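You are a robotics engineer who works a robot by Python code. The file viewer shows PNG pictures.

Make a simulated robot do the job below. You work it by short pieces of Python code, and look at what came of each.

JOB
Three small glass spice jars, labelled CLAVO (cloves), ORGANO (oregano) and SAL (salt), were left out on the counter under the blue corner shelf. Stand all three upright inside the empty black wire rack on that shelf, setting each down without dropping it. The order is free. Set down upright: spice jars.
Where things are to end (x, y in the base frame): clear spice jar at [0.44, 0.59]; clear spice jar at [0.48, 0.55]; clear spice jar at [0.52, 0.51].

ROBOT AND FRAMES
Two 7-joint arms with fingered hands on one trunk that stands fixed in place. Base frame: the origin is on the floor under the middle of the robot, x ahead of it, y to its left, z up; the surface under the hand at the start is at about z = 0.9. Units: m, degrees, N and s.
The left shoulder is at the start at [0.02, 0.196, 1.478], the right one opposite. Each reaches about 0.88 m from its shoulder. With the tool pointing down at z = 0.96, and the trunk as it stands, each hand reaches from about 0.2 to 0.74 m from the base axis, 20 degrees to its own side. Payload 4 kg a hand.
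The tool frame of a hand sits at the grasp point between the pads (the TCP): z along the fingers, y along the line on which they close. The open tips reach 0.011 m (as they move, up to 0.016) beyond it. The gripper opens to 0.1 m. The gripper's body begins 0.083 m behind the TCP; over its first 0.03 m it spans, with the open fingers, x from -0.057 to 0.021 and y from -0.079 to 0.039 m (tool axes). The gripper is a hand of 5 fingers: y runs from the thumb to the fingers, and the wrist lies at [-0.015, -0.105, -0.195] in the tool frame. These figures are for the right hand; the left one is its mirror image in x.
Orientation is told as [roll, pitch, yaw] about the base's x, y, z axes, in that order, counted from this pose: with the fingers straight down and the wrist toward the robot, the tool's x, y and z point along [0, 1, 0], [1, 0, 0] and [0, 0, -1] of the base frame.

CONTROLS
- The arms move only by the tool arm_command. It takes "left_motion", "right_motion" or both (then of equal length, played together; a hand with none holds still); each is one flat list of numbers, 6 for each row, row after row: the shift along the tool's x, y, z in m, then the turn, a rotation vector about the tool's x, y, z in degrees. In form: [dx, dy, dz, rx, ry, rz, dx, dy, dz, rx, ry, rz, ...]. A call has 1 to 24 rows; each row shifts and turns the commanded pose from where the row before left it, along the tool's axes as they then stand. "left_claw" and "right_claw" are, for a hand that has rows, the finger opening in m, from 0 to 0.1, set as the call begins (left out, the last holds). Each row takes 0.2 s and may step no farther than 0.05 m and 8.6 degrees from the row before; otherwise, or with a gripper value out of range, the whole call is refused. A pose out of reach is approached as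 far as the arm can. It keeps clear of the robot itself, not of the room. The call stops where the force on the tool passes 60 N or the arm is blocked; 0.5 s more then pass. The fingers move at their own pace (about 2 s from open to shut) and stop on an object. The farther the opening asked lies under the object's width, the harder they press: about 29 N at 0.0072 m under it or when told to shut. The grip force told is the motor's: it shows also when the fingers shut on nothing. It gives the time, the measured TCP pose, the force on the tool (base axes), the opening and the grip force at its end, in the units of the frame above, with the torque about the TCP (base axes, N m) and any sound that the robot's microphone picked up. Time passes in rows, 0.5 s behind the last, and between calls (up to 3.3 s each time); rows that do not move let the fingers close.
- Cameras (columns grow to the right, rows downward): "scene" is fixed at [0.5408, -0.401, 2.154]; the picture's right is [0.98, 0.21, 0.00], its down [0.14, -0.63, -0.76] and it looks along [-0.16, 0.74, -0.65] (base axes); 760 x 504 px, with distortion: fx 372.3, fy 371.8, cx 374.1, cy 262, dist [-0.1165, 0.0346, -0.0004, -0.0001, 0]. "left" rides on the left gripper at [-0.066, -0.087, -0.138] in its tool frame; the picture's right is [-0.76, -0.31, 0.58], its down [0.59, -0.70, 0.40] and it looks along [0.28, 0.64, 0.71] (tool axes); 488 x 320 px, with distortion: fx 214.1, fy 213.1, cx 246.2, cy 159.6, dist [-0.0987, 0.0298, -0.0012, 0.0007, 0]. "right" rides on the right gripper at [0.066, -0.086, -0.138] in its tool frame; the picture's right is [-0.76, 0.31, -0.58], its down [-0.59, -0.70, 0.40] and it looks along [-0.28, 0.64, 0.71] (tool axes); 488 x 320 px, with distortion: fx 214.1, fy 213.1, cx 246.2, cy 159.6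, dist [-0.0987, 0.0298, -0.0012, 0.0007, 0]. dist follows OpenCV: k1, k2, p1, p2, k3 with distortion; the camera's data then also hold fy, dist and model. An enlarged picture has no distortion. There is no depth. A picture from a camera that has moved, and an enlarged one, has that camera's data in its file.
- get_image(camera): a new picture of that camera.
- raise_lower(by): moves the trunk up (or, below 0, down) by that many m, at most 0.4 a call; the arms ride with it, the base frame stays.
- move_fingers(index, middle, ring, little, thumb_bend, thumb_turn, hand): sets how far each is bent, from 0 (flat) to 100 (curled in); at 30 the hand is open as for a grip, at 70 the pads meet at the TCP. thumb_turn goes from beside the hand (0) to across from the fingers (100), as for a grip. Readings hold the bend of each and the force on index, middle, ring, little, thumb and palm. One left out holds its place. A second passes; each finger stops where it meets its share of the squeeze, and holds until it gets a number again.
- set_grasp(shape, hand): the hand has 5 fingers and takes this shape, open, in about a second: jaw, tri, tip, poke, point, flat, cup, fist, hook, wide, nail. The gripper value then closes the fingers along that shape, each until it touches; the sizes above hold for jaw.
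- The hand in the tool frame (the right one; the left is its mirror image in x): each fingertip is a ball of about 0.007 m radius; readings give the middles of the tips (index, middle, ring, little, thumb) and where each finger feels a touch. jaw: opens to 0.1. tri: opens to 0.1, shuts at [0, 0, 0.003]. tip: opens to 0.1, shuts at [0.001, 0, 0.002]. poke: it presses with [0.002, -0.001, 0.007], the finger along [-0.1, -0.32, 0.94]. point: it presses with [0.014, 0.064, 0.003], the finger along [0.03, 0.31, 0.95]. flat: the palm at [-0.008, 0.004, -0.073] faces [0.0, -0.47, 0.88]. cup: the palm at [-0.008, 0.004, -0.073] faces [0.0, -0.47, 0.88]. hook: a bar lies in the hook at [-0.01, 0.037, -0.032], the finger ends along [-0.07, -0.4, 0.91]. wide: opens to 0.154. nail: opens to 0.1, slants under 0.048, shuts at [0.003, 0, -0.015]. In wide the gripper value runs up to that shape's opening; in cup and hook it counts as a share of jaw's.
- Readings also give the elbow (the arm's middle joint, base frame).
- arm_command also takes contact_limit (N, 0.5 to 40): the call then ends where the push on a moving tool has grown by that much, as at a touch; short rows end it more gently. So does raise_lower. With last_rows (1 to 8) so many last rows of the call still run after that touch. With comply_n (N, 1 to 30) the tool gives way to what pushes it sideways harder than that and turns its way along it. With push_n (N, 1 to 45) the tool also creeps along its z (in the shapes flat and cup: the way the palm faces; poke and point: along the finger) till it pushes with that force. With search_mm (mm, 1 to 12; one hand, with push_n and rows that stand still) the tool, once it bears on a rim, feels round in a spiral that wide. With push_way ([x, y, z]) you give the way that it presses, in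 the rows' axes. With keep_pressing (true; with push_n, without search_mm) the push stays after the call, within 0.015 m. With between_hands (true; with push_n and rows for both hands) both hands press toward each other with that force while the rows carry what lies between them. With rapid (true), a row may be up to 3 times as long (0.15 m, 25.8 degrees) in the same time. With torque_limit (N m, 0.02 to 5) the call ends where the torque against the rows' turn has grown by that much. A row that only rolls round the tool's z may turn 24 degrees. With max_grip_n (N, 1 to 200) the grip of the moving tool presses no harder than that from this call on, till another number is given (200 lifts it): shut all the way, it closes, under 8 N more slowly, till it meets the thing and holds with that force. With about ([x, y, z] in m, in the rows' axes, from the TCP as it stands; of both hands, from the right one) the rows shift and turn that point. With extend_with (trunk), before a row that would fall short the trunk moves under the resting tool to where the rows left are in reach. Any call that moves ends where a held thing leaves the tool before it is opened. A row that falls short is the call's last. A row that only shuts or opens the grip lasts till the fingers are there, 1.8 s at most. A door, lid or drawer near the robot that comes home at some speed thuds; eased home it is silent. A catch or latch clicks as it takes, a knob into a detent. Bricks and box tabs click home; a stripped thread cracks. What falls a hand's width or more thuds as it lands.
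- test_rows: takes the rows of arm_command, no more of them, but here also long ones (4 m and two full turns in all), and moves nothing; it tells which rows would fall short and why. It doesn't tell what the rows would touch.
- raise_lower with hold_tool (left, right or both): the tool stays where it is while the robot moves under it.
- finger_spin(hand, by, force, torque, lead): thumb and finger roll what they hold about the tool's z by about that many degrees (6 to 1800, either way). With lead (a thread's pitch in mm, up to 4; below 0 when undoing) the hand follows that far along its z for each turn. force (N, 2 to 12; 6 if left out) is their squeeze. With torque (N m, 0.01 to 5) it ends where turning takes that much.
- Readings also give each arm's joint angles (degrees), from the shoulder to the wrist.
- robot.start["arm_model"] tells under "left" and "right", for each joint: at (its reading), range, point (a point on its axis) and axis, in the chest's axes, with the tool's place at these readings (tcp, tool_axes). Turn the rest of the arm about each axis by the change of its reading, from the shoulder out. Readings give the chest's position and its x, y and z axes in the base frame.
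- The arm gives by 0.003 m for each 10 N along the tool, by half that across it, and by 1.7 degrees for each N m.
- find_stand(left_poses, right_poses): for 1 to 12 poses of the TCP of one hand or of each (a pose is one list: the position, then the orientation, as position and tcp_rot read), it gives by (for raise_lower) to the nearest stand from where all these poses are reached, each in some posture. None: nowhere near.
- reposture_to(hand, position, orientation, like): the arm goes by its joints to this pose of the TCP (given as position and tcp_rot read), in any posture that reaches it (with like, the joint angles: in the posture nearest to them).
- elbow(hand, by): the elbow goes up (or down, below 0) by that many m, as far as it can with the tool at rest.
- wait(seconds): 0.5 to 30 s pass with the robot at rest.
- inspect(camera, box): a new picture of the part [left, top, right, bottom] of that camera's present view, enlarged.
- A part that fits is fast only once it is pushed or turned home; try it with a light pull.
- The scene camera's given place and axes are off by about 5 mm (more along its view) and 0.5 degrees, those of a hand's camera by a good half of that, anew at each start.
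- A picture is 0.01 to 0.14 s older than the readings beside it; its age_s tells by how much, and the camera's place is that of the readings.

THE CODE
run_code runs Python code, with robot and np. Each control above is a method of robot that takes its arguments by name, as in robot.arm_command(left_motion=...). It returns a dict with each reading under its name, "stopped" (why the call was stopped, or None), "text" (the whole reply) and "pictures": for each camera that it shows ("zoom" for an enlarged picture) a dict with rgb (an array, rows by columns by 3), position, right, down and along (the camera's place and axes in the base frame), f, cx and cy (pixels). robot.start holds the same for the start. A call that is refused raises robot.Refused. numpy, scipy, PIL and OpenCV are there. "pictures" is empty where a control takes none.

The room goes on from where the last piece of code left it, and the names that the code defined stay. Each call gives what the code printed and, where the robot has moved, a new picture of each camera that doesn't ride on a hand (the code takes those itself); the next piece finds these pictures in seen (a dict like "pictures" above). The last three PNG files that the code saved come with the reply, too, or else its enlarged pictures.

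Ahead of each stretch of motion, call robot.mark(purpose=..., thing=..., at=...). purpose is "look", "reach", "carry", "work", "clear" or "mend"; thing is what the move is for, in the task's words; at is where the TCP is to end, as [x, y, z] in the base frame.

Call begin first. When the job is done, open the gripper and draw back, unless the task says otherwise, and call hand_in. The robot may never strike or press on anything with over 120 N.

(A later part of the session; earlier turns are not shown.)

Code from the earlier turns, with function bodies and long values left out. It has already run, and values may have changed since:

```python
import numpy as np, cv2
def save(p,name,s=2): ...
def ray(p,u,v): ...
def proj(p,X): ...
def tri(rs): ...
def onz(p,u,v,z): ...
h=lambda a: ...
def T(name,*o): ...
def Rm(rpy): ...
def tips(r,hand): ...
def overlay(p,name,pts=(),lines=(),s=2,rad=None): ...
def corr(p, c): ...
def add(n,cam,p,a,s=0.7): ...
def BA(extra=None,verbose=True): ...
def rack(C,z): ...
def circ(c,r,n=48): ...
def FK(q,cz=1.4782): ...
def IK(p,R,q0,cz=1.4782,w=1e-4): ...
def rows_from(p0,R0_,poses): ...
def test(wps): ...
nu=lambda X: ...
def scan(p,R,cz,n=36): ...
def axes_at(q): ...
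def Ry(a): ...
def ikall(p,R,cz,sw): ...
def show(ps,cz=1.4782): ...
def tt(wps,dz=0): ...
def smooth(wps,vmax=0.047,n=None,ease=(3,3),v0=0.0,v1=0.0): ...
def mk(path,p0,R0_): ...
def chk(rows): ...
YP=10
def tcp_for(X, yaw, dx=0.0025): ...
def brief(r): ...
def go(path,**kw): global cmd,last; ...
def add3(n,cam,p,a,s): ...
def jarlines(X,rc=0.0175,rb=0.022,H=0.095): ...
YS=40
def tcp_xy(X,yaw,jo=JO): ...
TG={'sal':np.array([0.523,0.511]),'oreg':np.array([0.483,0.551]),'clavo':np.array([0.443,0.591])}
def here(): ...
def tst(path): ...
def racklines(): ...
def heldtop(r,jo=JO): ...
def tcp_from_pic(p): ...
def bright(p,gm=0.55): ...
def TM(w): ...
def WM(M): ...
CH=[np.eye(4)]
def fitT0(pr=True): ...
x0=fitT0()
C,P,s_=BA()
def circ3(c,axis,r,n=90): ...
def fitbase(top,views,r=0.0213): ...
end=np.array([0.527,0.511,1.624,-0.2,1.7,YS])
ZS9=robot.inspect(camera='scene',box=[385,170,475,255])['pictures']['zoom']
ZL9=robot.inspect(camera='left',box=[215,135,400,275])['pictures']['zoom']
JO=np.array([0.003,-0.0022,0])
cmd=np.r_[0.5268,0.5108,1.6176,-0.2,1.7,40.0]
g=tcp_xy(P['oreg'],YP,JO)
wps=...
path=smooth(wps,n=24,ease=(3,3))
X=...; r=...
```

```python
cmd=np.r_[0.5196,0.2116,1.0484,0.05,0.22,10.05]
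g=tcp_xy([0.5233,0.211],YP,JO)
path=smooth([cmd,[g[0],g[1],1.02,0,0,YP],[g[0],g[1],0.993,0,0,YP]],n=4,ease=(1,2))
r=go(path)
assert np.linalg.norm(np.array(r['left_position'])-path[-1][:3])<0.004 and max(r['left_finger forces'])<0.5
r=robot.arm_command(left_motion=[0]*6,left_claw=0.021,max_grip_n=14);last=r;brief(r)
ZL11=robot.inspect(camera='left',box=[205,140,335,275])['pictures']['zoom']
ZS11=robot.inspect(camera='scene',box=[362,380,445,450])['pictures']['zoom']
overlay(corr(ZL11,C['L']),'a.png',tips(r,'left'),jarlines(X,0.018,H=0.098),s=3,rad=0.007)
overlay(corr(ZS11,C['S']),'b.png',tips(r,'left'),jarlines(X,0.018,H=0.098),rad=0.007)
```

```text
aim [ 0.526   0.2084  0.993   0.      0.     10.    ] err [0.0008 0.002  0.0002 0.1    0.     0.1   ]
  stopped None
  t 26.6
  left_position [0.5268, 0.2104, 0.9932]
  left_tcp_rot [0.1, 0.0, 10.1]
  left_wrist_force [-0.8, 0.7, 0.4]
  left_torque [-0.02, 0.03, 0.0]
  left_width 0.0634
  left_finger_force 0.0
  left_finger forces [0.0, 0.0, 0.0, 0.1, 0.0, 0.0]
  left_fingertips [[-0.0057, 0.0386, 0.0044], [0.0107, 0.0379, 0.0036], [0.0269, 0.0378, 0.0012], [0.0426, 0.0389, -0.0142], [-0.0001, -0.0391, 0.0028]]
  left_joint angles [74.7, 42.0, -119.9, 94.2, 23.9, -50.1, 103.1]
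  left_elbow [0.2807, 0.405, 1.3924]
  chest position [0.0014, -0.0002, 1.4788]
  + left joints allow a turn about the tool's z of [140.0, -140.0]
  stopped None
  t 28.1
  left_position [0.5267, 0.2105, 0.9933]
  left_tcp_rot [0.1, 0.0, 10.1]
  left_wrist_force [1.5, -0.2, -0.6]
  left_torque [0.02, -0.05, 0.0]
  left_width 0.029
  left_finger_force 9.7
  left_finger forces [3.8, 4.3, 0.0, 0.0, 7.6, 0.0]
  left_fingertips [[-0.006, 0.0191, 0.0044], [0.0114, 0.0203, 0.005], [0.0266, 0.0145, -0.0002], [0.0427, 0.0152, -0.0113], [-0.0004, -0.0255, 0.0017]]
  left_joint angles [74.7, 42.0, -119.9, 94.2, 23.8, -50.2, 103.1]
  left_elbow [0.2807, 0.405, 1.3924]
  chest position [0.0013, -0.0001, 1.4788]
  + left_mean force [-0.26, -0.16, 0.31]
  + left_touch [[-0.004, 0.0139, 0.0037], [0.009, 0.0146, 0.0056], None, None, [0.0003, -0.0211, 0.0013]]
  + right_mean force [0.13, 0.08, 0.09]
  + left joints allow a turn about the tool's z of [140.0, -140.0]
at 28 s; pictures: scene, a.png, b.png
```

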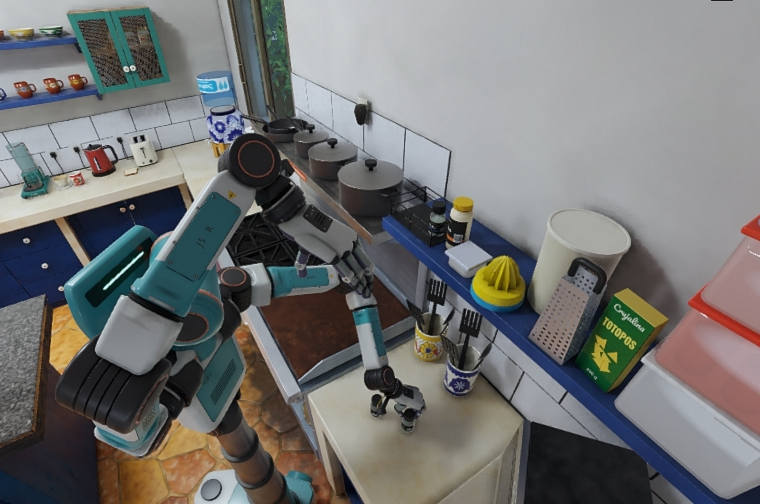

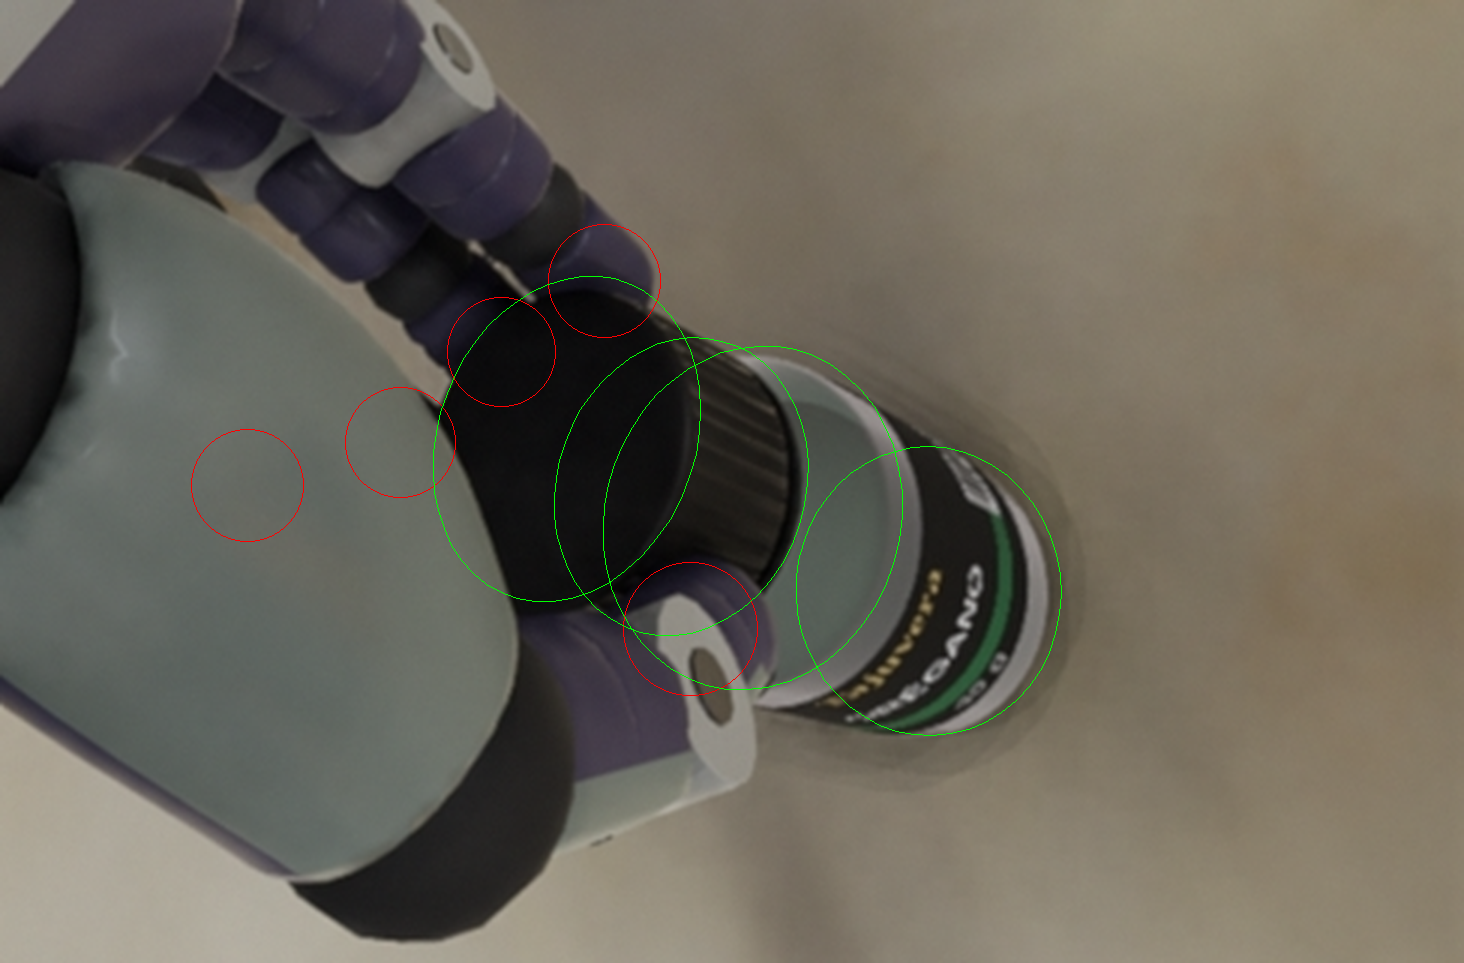

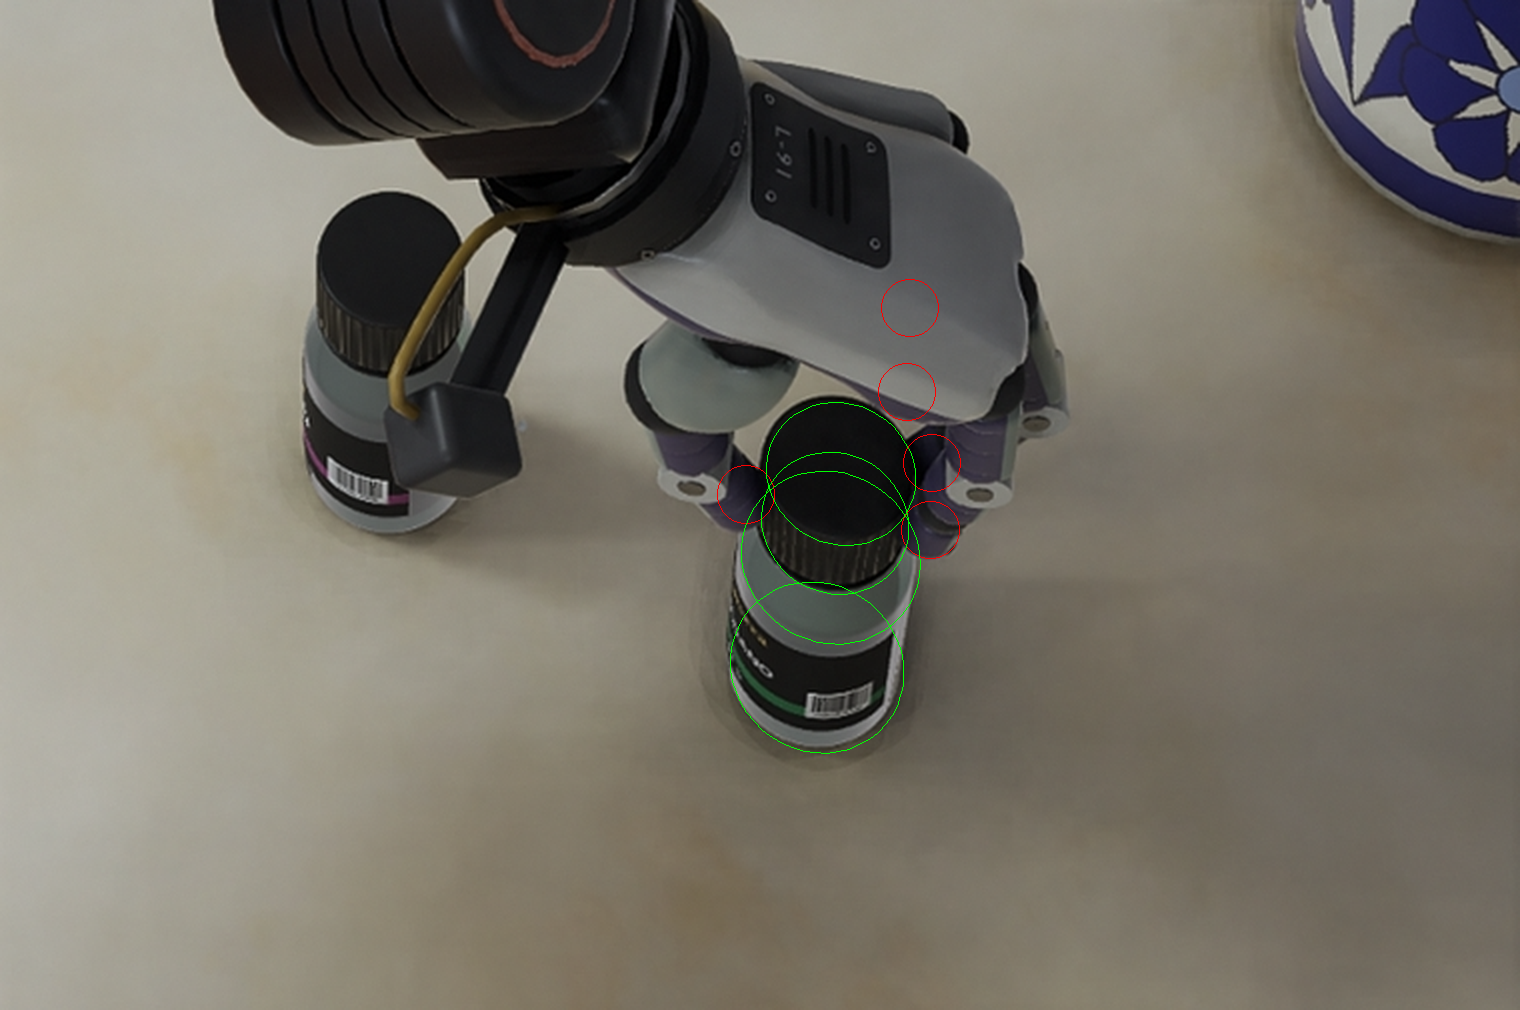

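```python
cmd=np.r_[0.5265,0.2098,0.9932,0,0,10.0]
JO=np.array([0.0025,-0.0028,0])
e=tcp_xy(TG['oreg'],YS,JO)+[-0.002,0.002];print(e)
wps=[cmd,[0.522,0.214,1.07,0,0,10],[0.455,0.28,1.25,0,0,14],[0.385,0.365,1.50,0,0,22],[0.37,0.415,1.645,0,0,30],[0.405,0.478,1.702,0,0,36],[0.45,0.526,1.702,0,0,39],[e[0],e[1],1.685,0,0,YS]]
path=smooth(wps,n=24,ease=(2,3))
for w in path[-10:]: print(w.round(3),np.round(nu(w),3))
if tst(path):
    robot.mark(purpose='carry',thing='ORGANO spice jar',at=[float(e[0]+0.002),float(e[1]-0.002),1.617])
    r=go(path)
    ZL12=robot.inspect(camera='left',box=[215,135,400,275])['pictures']['zoom']
    ZS12=robot.inspect(camera='scene',box=[375,150,490,260])['pictures']['zoom']
    print(tcp_from_pic(ZL12))
    overlay(bright(corr(ZL12,C['L'])),'a.png',lines=jarlines(heldtop(r,JO),0.018,H=0.098),s=3)
    overlay(bright(corr(ZS12,C['S'])),'b.png',lines=jarlines(heldtop(r,JO),0.018,H=0.098))
```

```text
[0.4848 0.5529]
[ 0.379  0.377  1.541  0.     0.    23.828] [0.535 0.001]
[ 0.374  0.389  1.582  0.     0.    25.919] [ 0.54 -0.01]
[ 0.371  0.403  1.622  0.     0.    28.335] [ 0.547 -0.023]
[ 0.372  0.424  1.659  0.     0.    31.097] [ 0.563 -0.037]
[ 0.386  0.451  1.689  0.     0.    33.739] [ 0.592 -0.046]
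[ 0.409  0.483  1.702  0.     0.    36.4  ] [ 0.631 -0.053]
[ 0.438  0.515  1.702  0.     0.    38.434] [ 0.674 -0.054]
[ 0.462  0.536  1.699  0.     0.    39.43 ] [ 0.705 -0.053]
[ 0.477  0.548  1.69   0.     0.    39.86 ] [ 0.725 -0.05 ]
[ 0.485  0.553  1.685  0.     0.    40.   ] [ 0.734 -0.048]
(24, np.float64(0.0427), np.float64(2.8)) every row is in reach
aim [ 0.4848  0.5529  1.685   0.      0.     40.    ] err [ 0.0022 -0.0003  0.0025  0.1    -0.1    -0.4   ]
  stopped None
  t 33.5
  left_position [0.487, 0.5526, 1.6875]
  left_tcp_rot [0.1, -0.1, 39.6]
  left_wrist_force [0.1, -0.1, -1.8]
  left_torque [-0.01, 0.02, -0.02]
  left_width 0.0259
  left_finger_force 13.6
  left_finger forces [5.5, 6.6, 0.0, 0.1, 11.8, 0.1]
  left_fingertips [[-0.0057, 0.0174, 0.0041], [0.0125, 0.0189, 0.0047], [0.0266, 0.012, 0.0002], [0.0428, 0.0141, -0.0112], [0.0003, -0.0263, 0.0028]]
  left_joint angles [143.1, 51.4, -103.1, 48.6, 74.2, -100.6, 24.9]
  left_elbow [0.17, 0.4461, 1.6609]
  chest position [0.001, -0.0001, 1.4792]
  + left_touch [[-0.0046, 0.0139, 0.0044], [0.0099, 0.0155, 0.004], None, None, [0.0013, -0.0208, 0.0031]]
  + left joints allow a turn about the tool's z of [40.0, -50.0]
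(array([0.4877, 0.5509, 1.6863]), array([ 0.1789,  0.0427, 39.6564]))
at 34 s; pictures: scene, a.png, b.png
```

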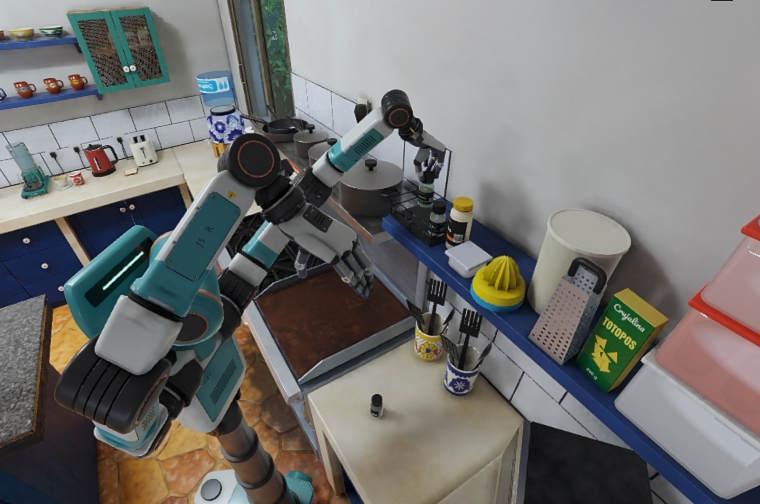

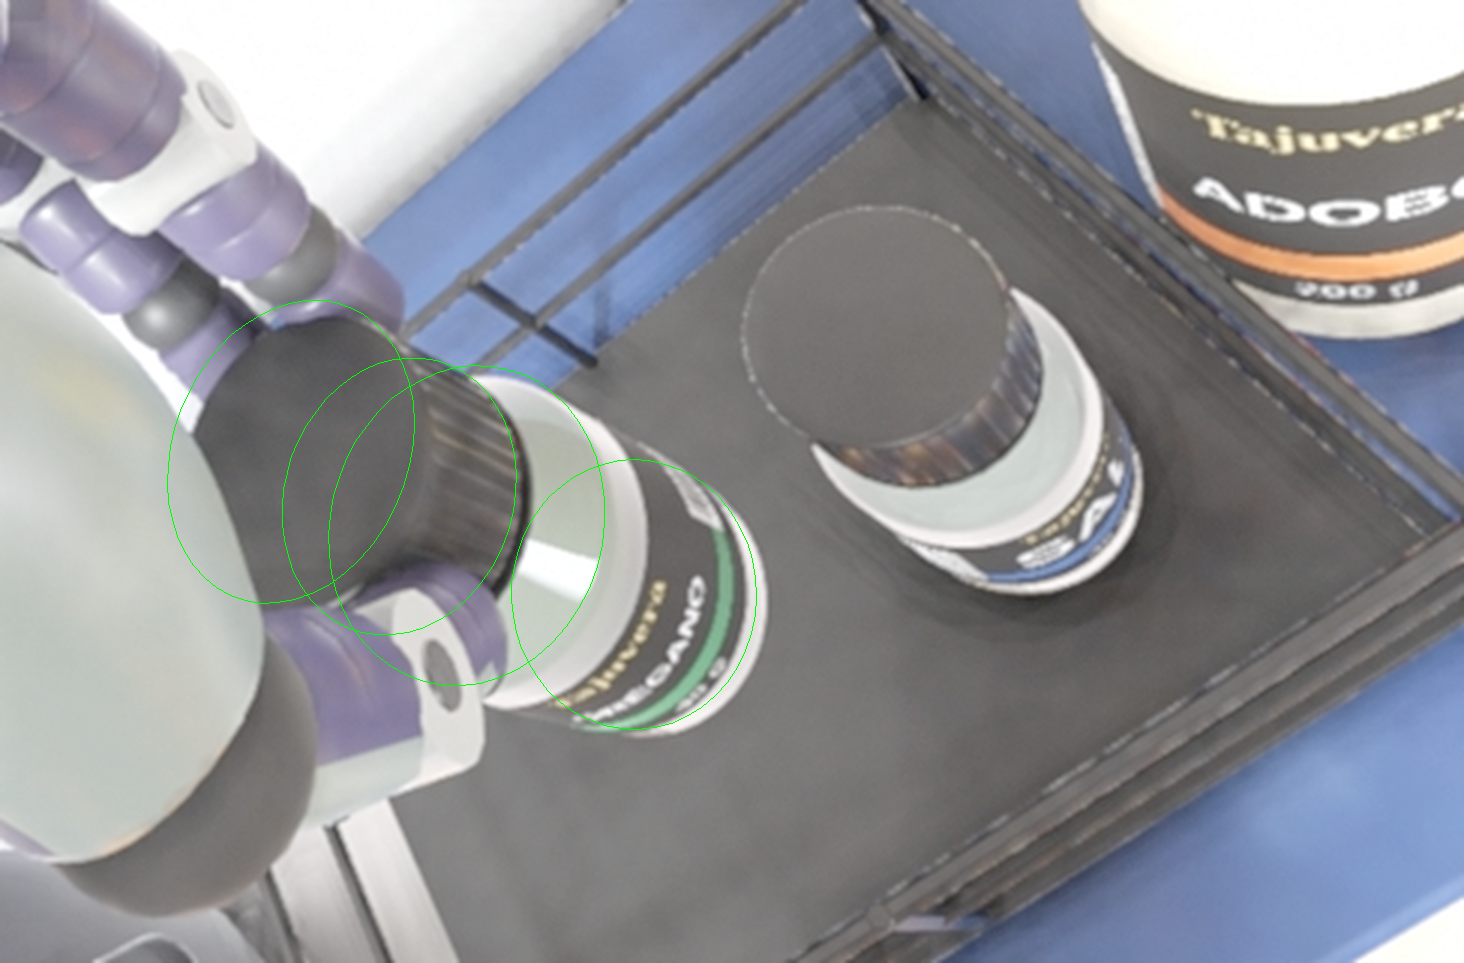

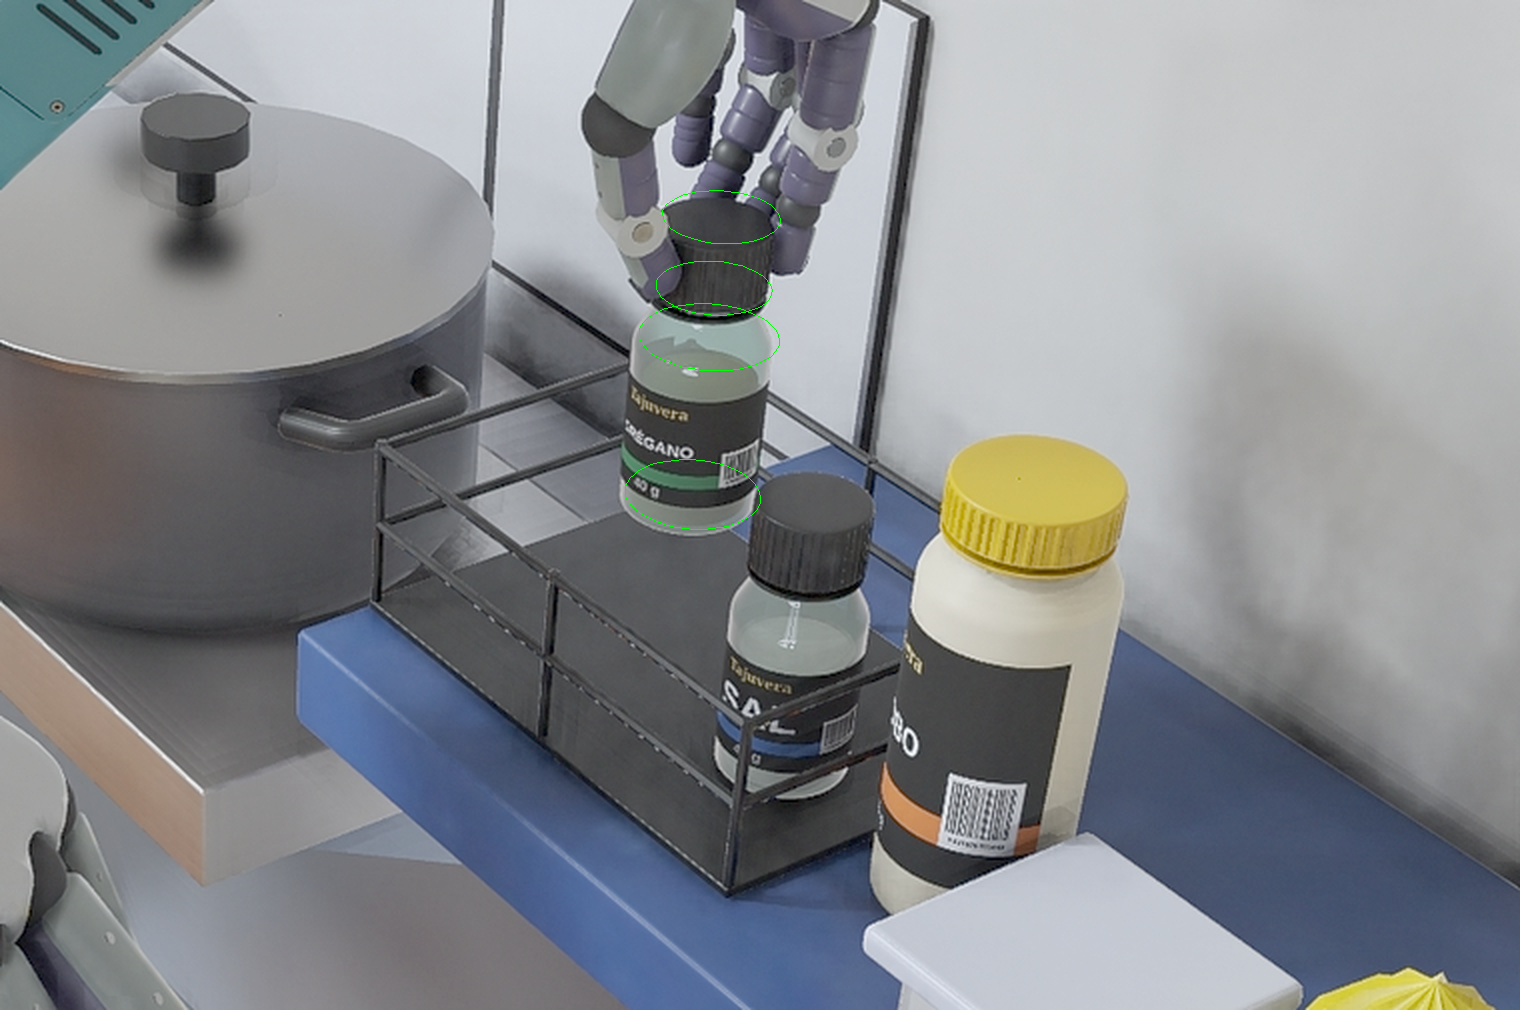

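```python
qs=corr(ZS12,C['S']);ql=corr(ZL12,C['L'])
print('SAL top',tri([ray(qs,*h((815,503))),ray(ql,876/3,326/3)]))
top,e1=tri([ray(qs,*h((717,224))),ray(ql,303/3,466/3)]);print('top',top,e1)
b,res=fitbase(top,[(qs,2,[(622,502),(645,525),(690,535),(730,529)]),(ql,3,[(768,600),(755,665),(712,716),(650,737),(752,535)])])
print(b,res,top-b,np.degrees(np.arctan2((top-b)[:2],(top-b)[2])))
```

```text
SAL top (array([0.5236, 0.5089, 1.625 ]), [0.0001, 0.0001])
top [0.4818 0.5505 1.6939] [0.0005, 0.0005]
[0.4822 0.5504 1.5961] [1.3 0.7 0.3 0.5 0.6 1.  1.1 0.9 2.1] [-0.0003  0.0001  0.0978] [-0.1909  0.0509]
at 34 s; pictures: none, as the robot has not moved
```

```python
cmd=np.r_[0.4873,0.5518,1.6868,0.05,0.05,39.8]
end=np.array([0.4878,0.5521,1.6245,0.05,0.1,39.8])
path=list(smooth([cmd,end],n=4,ease=(1,1)))+[end-[0,0,0.0016*(i+1),0,0,0] for i in range(10)]
if tst(path):
    r=go(path,contact_limit=2.5)
    ZS13=robot.inspect(camera='scene',box=[385,170,475,255])['pictures']['zoom']
    overlay(bright(corr(ZS13,C['S'])),'a.png',lines=jarlines(np.array([0.4826,0.5507,1.625]),0.018,H=0.098))
```

```text
(14, np.float64(0.0208), np.float64(0.0)) every row is in reach
aim [ 0.4878  0.5521  1.6085  0.05    0.1    39.8   ] err [-0.0018 -0.0015  0.0101  0.05   -0.2    -0.2   ]
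  stopped stopped in row 10 (left hand): the force on the tool changed by as much as was asked; the commanded pose now lies on the row's line, as far along as the tool got
  t 37.8
  left_position [0.486, 0.5506, 1.6186]
  left_tcp_rot [0.1, -0.1, 39.6]
  left_wrist_force [-1.1, -0.8, -0.5]
  left_torque [0.02, 0.02, -0.04]
  left_width 0.0262
  left_finger_force 14.5
  left_finger forces [5.6, 7.1, 0.1, 0.1, 12.0, 0.0]
  left_fingertips [[-0.0057, 0.0174, 0.0041], [0.0117, 0.018, 0.0049], [0.0266, 0.012, 0.0002], [0.0428, 0.0141, -0.0112], [0.0003, -0.0263, 0.0028]]
  left_joint angles [140.9, 62.4, -104.9, 67.0, 74.4, -97.9, 34.3]
  left_elbow [0.1448, 0.4885, 1.6175]
  chest position [-0.0001, 0.0001, 1.4806]
  + left_touch [[-0.0038, 0.0141, 0.0047], [0.0106, 0.0146, 0.0041], None, None, [0.0013, -0.0208, 0.0028]]
  + left joints allow a turn about the tool's z of [70.0, -70.0]
  + stopped in row 10 (left hand) the force on the tool changed by as much as was asked; the commanded pose now lies on the row's line, as far along as the tool got
at 38 s; pictures: scene, a.png
```

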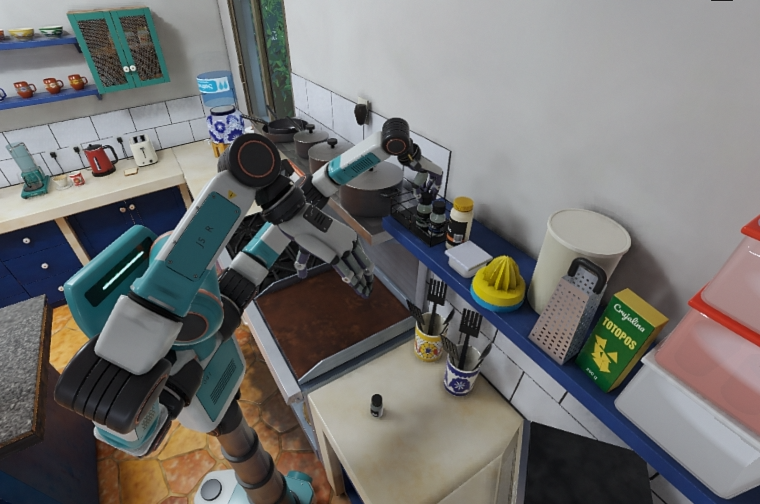

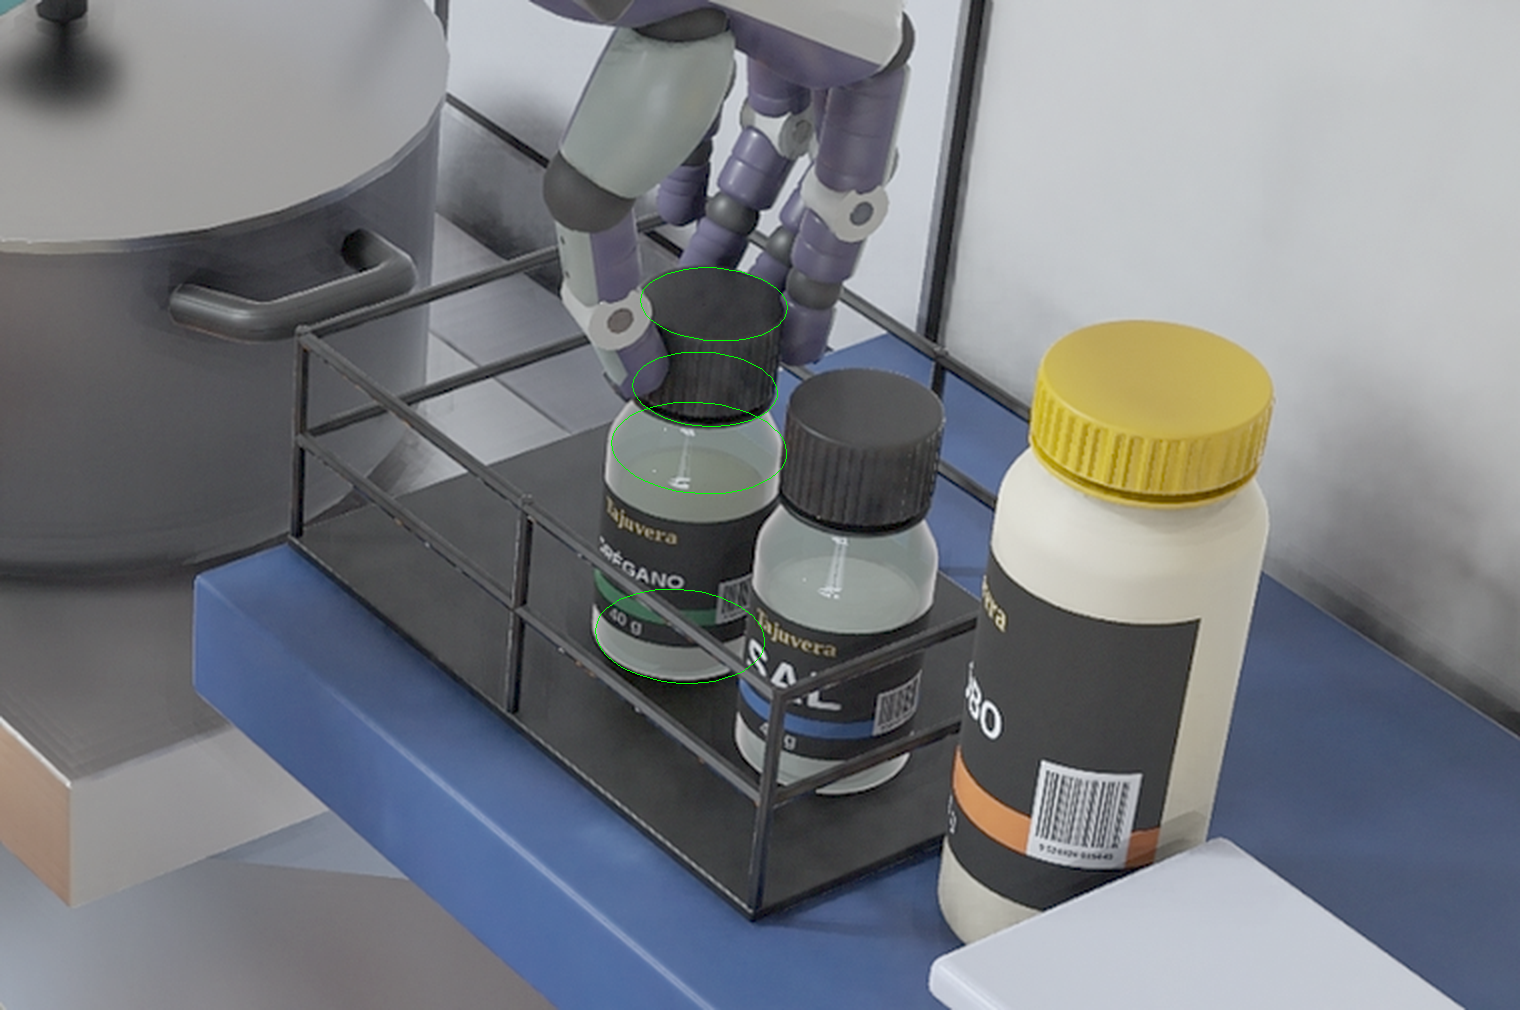

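```python
robot.mark(purpose='clear',thing='ORGANO spice jar',at=[0.485,0.549,1.66])
r=robot.arm_command(left_motion=[0]*6,left_claw=0.062);last=r;brief(r)
assert max(r['left_finger forces'])<0.5 and r['left_width']>0.058
cmd=np.r_[(np.array(r['left_position'])+[0.4865,0.551,1.6184])/2,0.05,0.1,39.8]
g=tcp_xy(P['clavo'],YP,np.array([0.003,-0.0022,0]));print(g)
wps=[cmd,[0.484,0.548,1.656,0,0,40],[0.44,0.497,1.676,0,0,37],[0.385,0.41,1.625,0,0,29],[0.385,0.36,1.47,0,0,20],[0.405,0.295,1.24,0,0,12],[g[0],g[1]+0.003,1.05,0,0,YP]]
path=smooth(wps,n=22,ease=(3,3))
for w in path[:9]: print(w.round(3),round(nu(w)[0],3))
if tst(path):
    robot.mark(purpose='reach',thing='CLAVO spice jar',at=[float(g[0]),float(g[1]),0.993])
    r=go(path)
    ZL14=robot.inspect(camera='left',box=[205,160,335,290])['pictures']['zoom']
    ZS14=robot.inspect(camera='scene',box=[335,365,420,435])['pictures']['zoom']
    print(tcp_from_pic(ZL14))
    X=P['clavo']-[0,0,0.001]
    overlay(corr(ZL14,C['L']),'a.png',tips(r,'left'),jarlines(X,0.018,H=0.098),s=3,rad=0.007)
    overlay(corr(ZS14,C['S']),'b.png',tips(r,'left'),jarlines(X,0.018,H=0.098),rad=0.007)
    ZS15=robot.inspect(camera='scene',box=[385,170,475,255])['pictures']['zoom'];save(bright(ZS15),'c.png')
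```

```text
stopped None
  t 39.9
  left_position [0.4856, 0.5507, 1.6183]
  left_tcp_rot [0.1, -0.1, 39.6]
  left_wrist_force [0.6, 0.1, 0.0]
  left_torque [0.02, 0.0, -0.02]
  left_width 0.0626
  left_finger_force 0.1
  left_finger forces [0.0, 0.0, 0.0, 0.1, 0.0, 0.1]
  left_fingertips [[-0.0051, 0.0378, 0.0036], [0.0109, 0.0375, 0.0037], [0.0273, 0.0383, 0.0001], [0.0425, 0.039, -0.0139], [-0.0005, -0.0391, 0.0038]]
  left_joint angles [140.9, 62.4, -104.9, 67.1, 74.4, -97.9, 34.3]
  left_elbow [0.1426, 0.4862, 1.6188]
  chest position [-0.0001, 0.0002, 1.4806]
  + left_mean force [0.15, -0.04, -0.12]
  + right_mean force [0.18, -0.02, 0.07]
  + left joints allow a turn about the tool's z of [70.0, -70.0]
[0.4081 0.238 ]
[ 0.486  0.551  1.629  0.034  0.068 39.91 ] 0.733
[ 0.485  0.549  1.651  0.003  0.007 39.998] 0.731
[ 0.468  0.531  1.669  0.     0.    39.108] 0.706
[ 0.441  0.498  1.676  0.     0.    37.049] 0.663
[ 0.415  0.464  1.667  0.     0.    34.409] 0.621
[ 0.393  0.432  1.647  0.     0.    31.481] 0.583
[ 0.385  0.404  1.615  0.     0.    28.087] 0.558
[ 0.385  0.387  1.575  0.     0.    25.243] 0.546
[ 0.385  0.376  1.533  0.     0.    22.937] 0.538
(22, np.float64(0.0437), np.float64(3.4)) every row is in reach
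aim [ 0.4081  0.241   1.05    0.      0.     10.    ] err [-0.      0.0006 -0.0032 -0.1    -0.1     0.2   ]
  stopped None
  t 44.9
  left_position [0.4081, 0.2416, 1.0468]
  left_tcp_rot [-0.1, -0.1, 10.2]
  left_wrist_force [0.2, 0.6, -0.5]
  left_torque [-0.02, -0.01, 0.01]
  left_width 0.0626
  left_finger_force 0.0
  left_finger forces [0.1, 0.0, 0.1, 0.1, 0.0, 0.0]
  left_fingertips [[-0.0051, 0.0378, 0.0036], [0.0109, 0.0375, 0.0037], [0.0273, 0.0383, 0.0001], [0.0425, 0.039, -0.0139], [-0.0005, -0.0391, 0.0038]]
  left_joint angles [75.4, 60.9, -120.6, 122.6, 14.1, -62.0, 104.8]
  left_elbow [0.2012, 0.4853, 1.4175]
  chest position [0.0009, 0.0003, 1.4815]
  + left joints allow a turn about the tool's z of [50.0, -100.0]
(array([0.4076, 0.2405, 1.0463]), array([-0.1099,  0.0718, 10.143 ]))
at 45 s; pictures: scene, a.png, b.png, c.png
```

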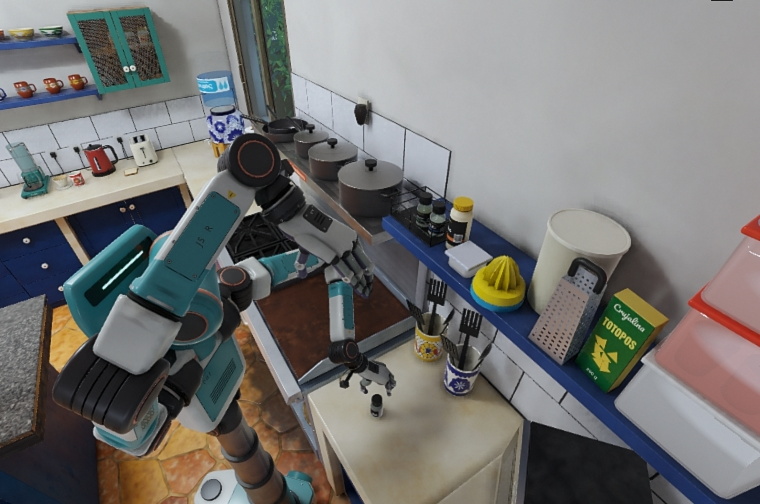

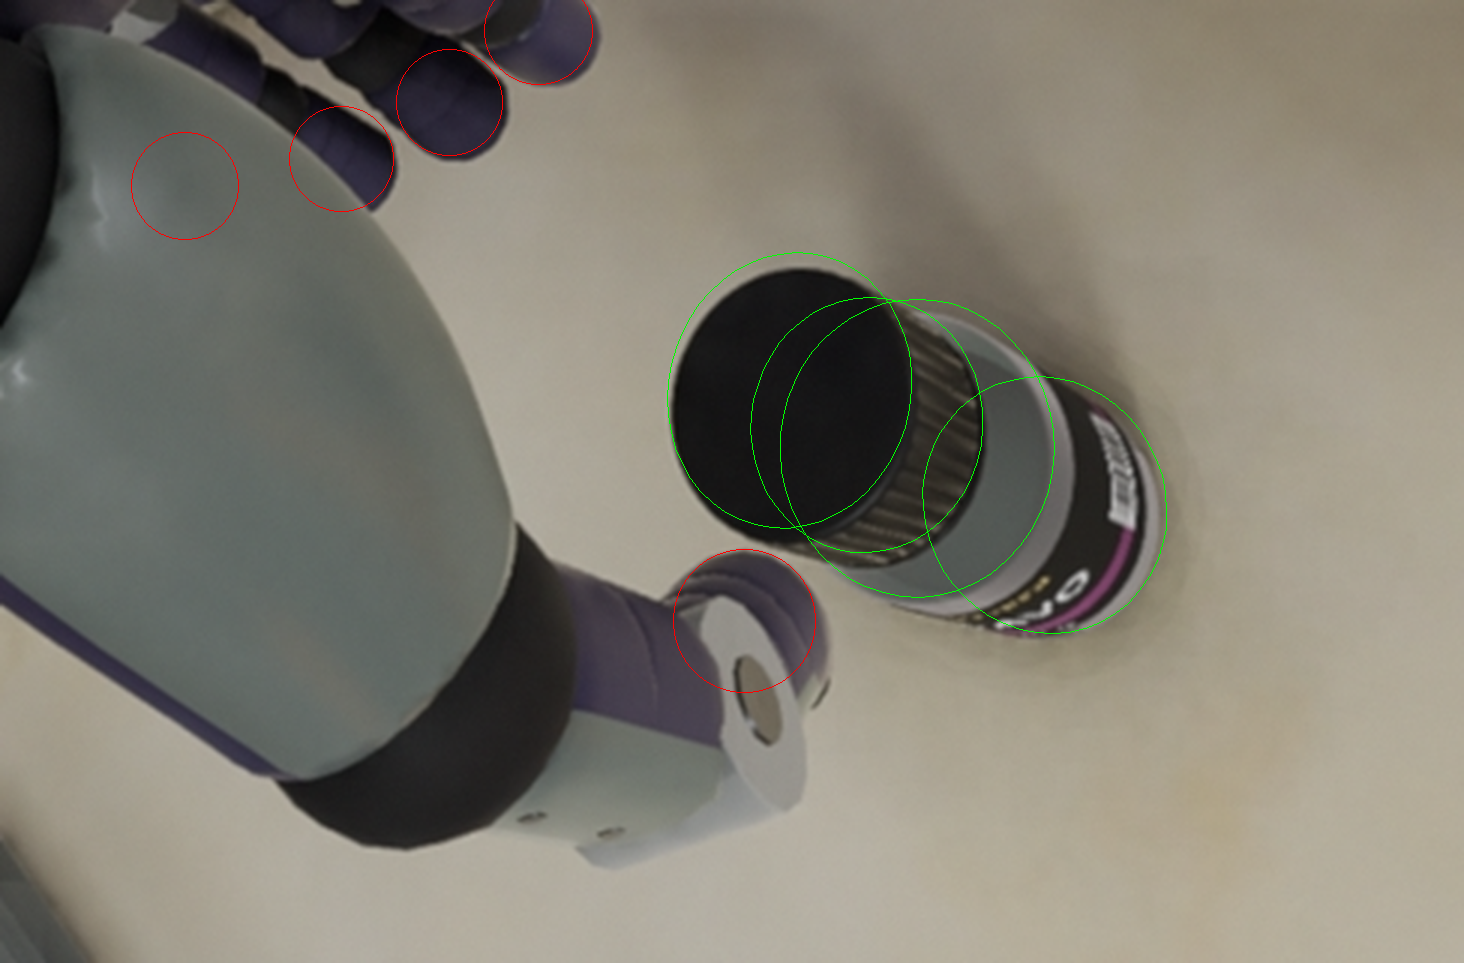

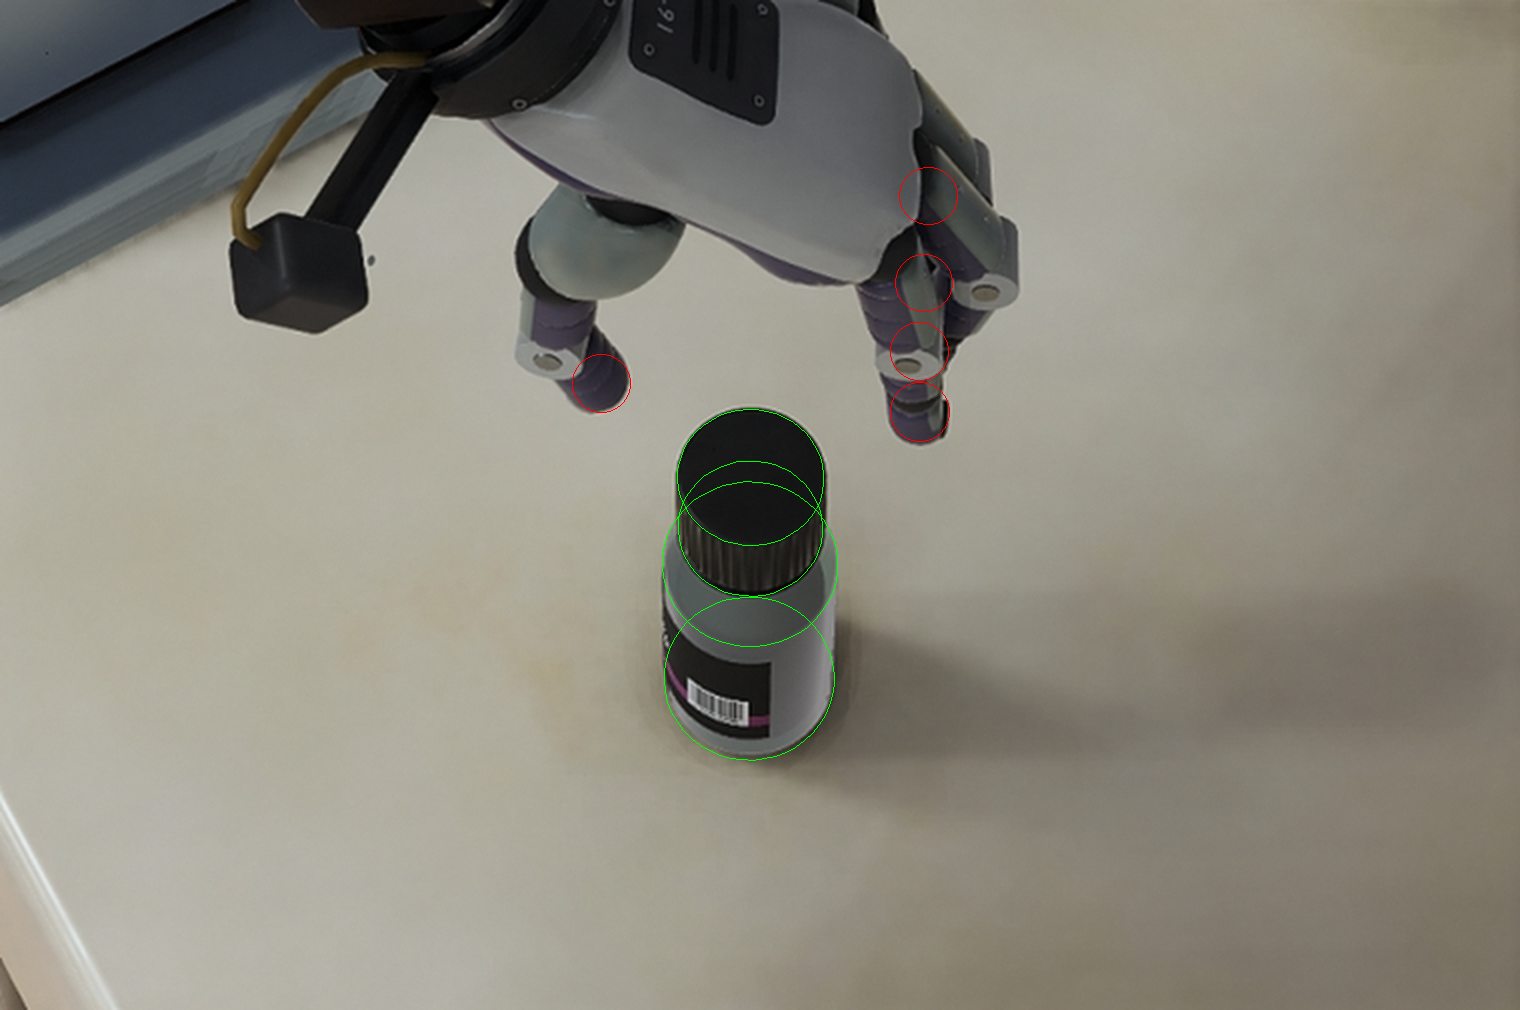

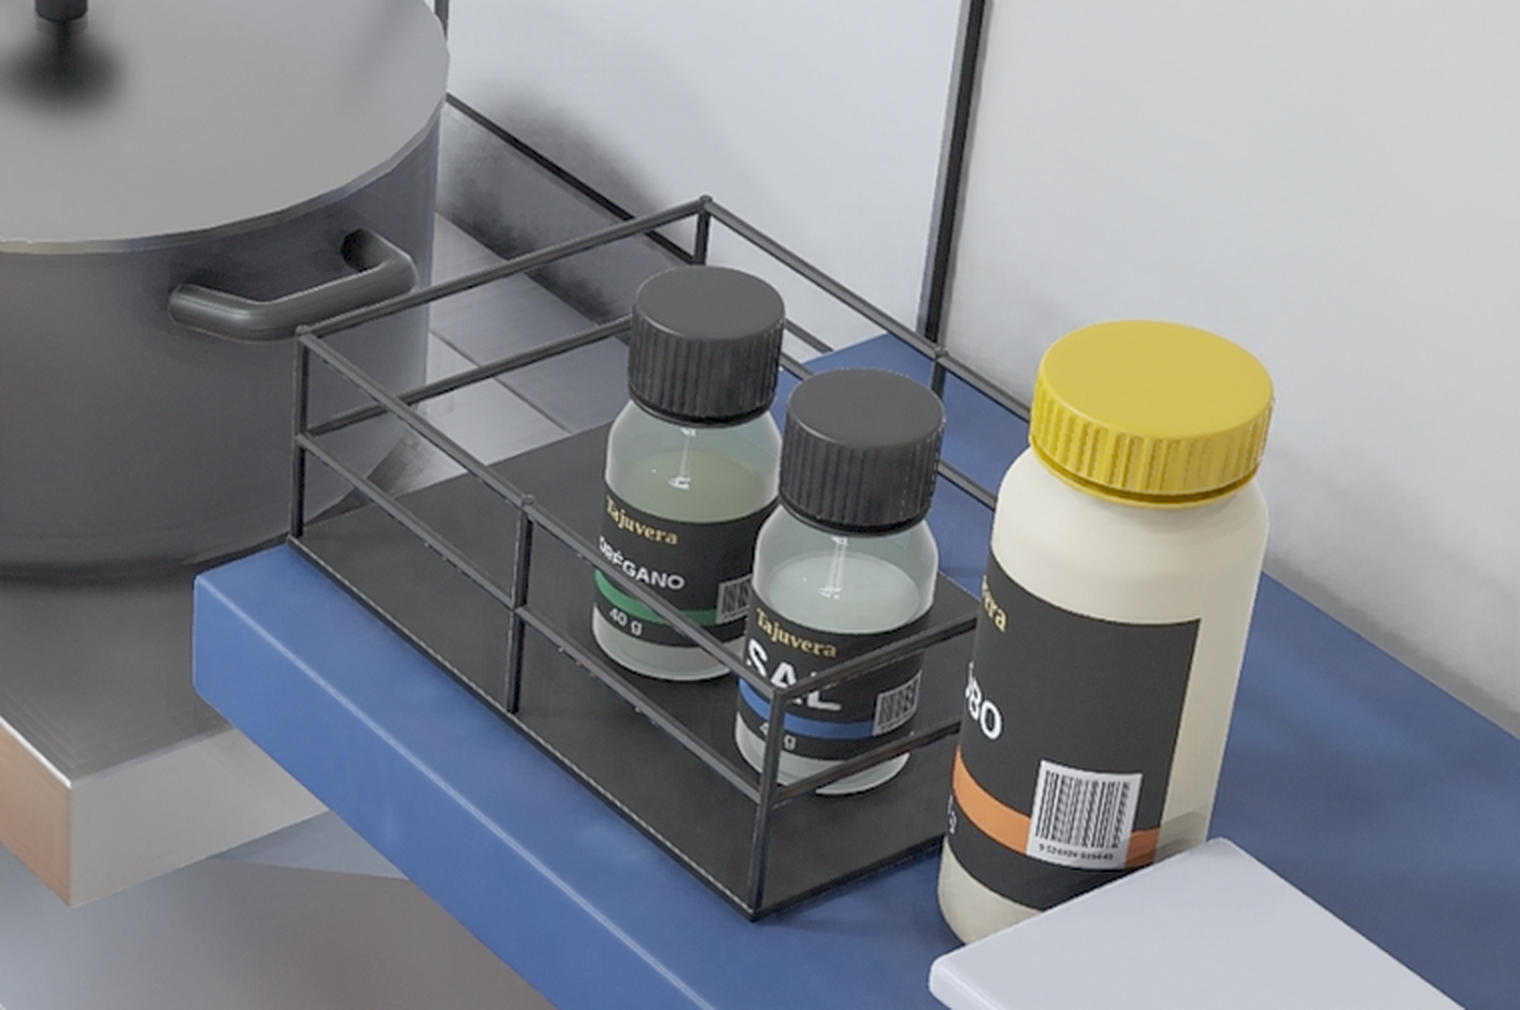

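```python
cmd=np.r_[0.4079,0.2410,1.0468,0,0,10.1]
g=tcp_xy([0.4047,0.2408],YP,np.array([0.003,-0.0022,0]))
path=smooth([cmd,[g[0],g[1],1.02,0,0,YP],[g[0],g[1],0.993,0,0,YP]],n=4,ease=(1,2))
r=go(path)
assert np.linalg.norm(np.array(r['left_position'])-path[-1][:3])<0.004 and max(r['left_finger forces'])<0.5
r=robot.arm_command(left_motion=[0]*6,left_claw=0.021,max_grip_n=14);last=r;brief(r)
ZL16=robot.inspect(camera='left',box=[205,140,335,275])['pictures']['zoom']
overlay(corr(ZL16,C['L']),'a.png',tips(r,'left'),jarlines(X,0.018,H=0.098),s=3,rad=0.007)
qs=corr(ZS15,C['S'])
for nm,a,z in (('oreg',(710,301),1.625),('sal',(866,406),1.625),('railFL',(304,333),1.592),('railBL',(705,203),1.592),('railFR',(781,694),1.592),('FLb',(293,538),1.525)):
    Y=onz(qs,*h(a),z);print(nm,Y,np.round(nu(Y),4))
```

```text
aim [ 0.4074  0.2382  0.993   0.      0.     10.    ] err [ 0.0016  0.0033  0.0014 -0.1    -0.1     0.2   ]
  stopped None
  t 45.9
  left_position [0.409, 0.2415, 0.9944]
  left_tcp_rot [-0.1, -0.1, 10.2]
  left_wrist_force [0.8, 0.2, -0.9]
  left_torque [0.03, 0.01, -0.01]
  left_width 0.0626
  left_finger_force 0.1
  left_finger forces [0.0, 0.0, 0.1, 0.0, 0.1, 0.0]
  left_fingertips [[-0.0051, 0.0378, 0.0036], [0.0109, 0.0375, 0.0037], [0.0273, 0.0383, 0.0001], [0.0425, 0.039, -0.0139], [-0.0005, -0.0391, 0.0038]]
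  left_joint angles [70.2, 56.4, -122.1, 115.4, 8.6, -59.0, 110.2]
  left_elbow [0.2127, 0.4656, 1.3887]
  chest position [0.0015, 0.0, 1.4766]
  + left joints allow a turn about the tool's z of [340.0, -110.0]
  stopped None
  t 47.4
  left_position [0.4079, 0.2415, 0.9932]
  left_tcp_rot [-0.1, -0.2, 10.2]
  left_wrist_force [0.1, 0.7, -0.1]
  left_torque [0.03, -0.01, -0.02]
  left_width 0.0297
  left_finger_force 13.2
  left_finger forces [5.9, 4.0, 0.0, 0.0, 10.2, 0.0]
  left_fingertips [[-0.0058, 0.019, 0.0044], [0.0113, 0.0207, 0.0038], [0.0266, 0.0145, -0.0004], [0.0422, 0.0157, -0.0107], [-0.0009, -0.0259, 0.0017]]
  left_joint angles [70.1, 56.4, -122.1, 115.2, 8.5, -59.0, 110.3]
  left_elbow [0.2119, 0.4668, 1.3923]
  chest position [0.0014, -0.0001, 1.4766]
  + left_mean force [-0.07, -0.09, 0.16]
  + left_touch [[-0.0036, 0.0154, 0.0045], [0.0089, 0.015, 0.0036], None, None, [0.0, -0.0197, 0.0017]]
  + right_mean force [-0.17, 0.1, -0.11]
  + left joints allow a turn about the tool's z of [340.0, -110.0]
oreg [0.4815 0.552  1.625 ] [ 0.7308 -0.0498]
sal [0.5234 0.5101 1.625 ] [0.7307 0.0094]
railFL [0.377  0.5716 1.592 ] [ 0.6707 -0.1376]
railBL [0.4707 0.6637 1.592 ] [ 0.8021 -0.1365]
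railFR [0.514  0.4338 1.592 ] [0.6702 0.0567]
FLb [0.3748 0.5782 1.525 ] [ 0.6738 -0.1438]
at 47 s; pictures: scene, a.png
```

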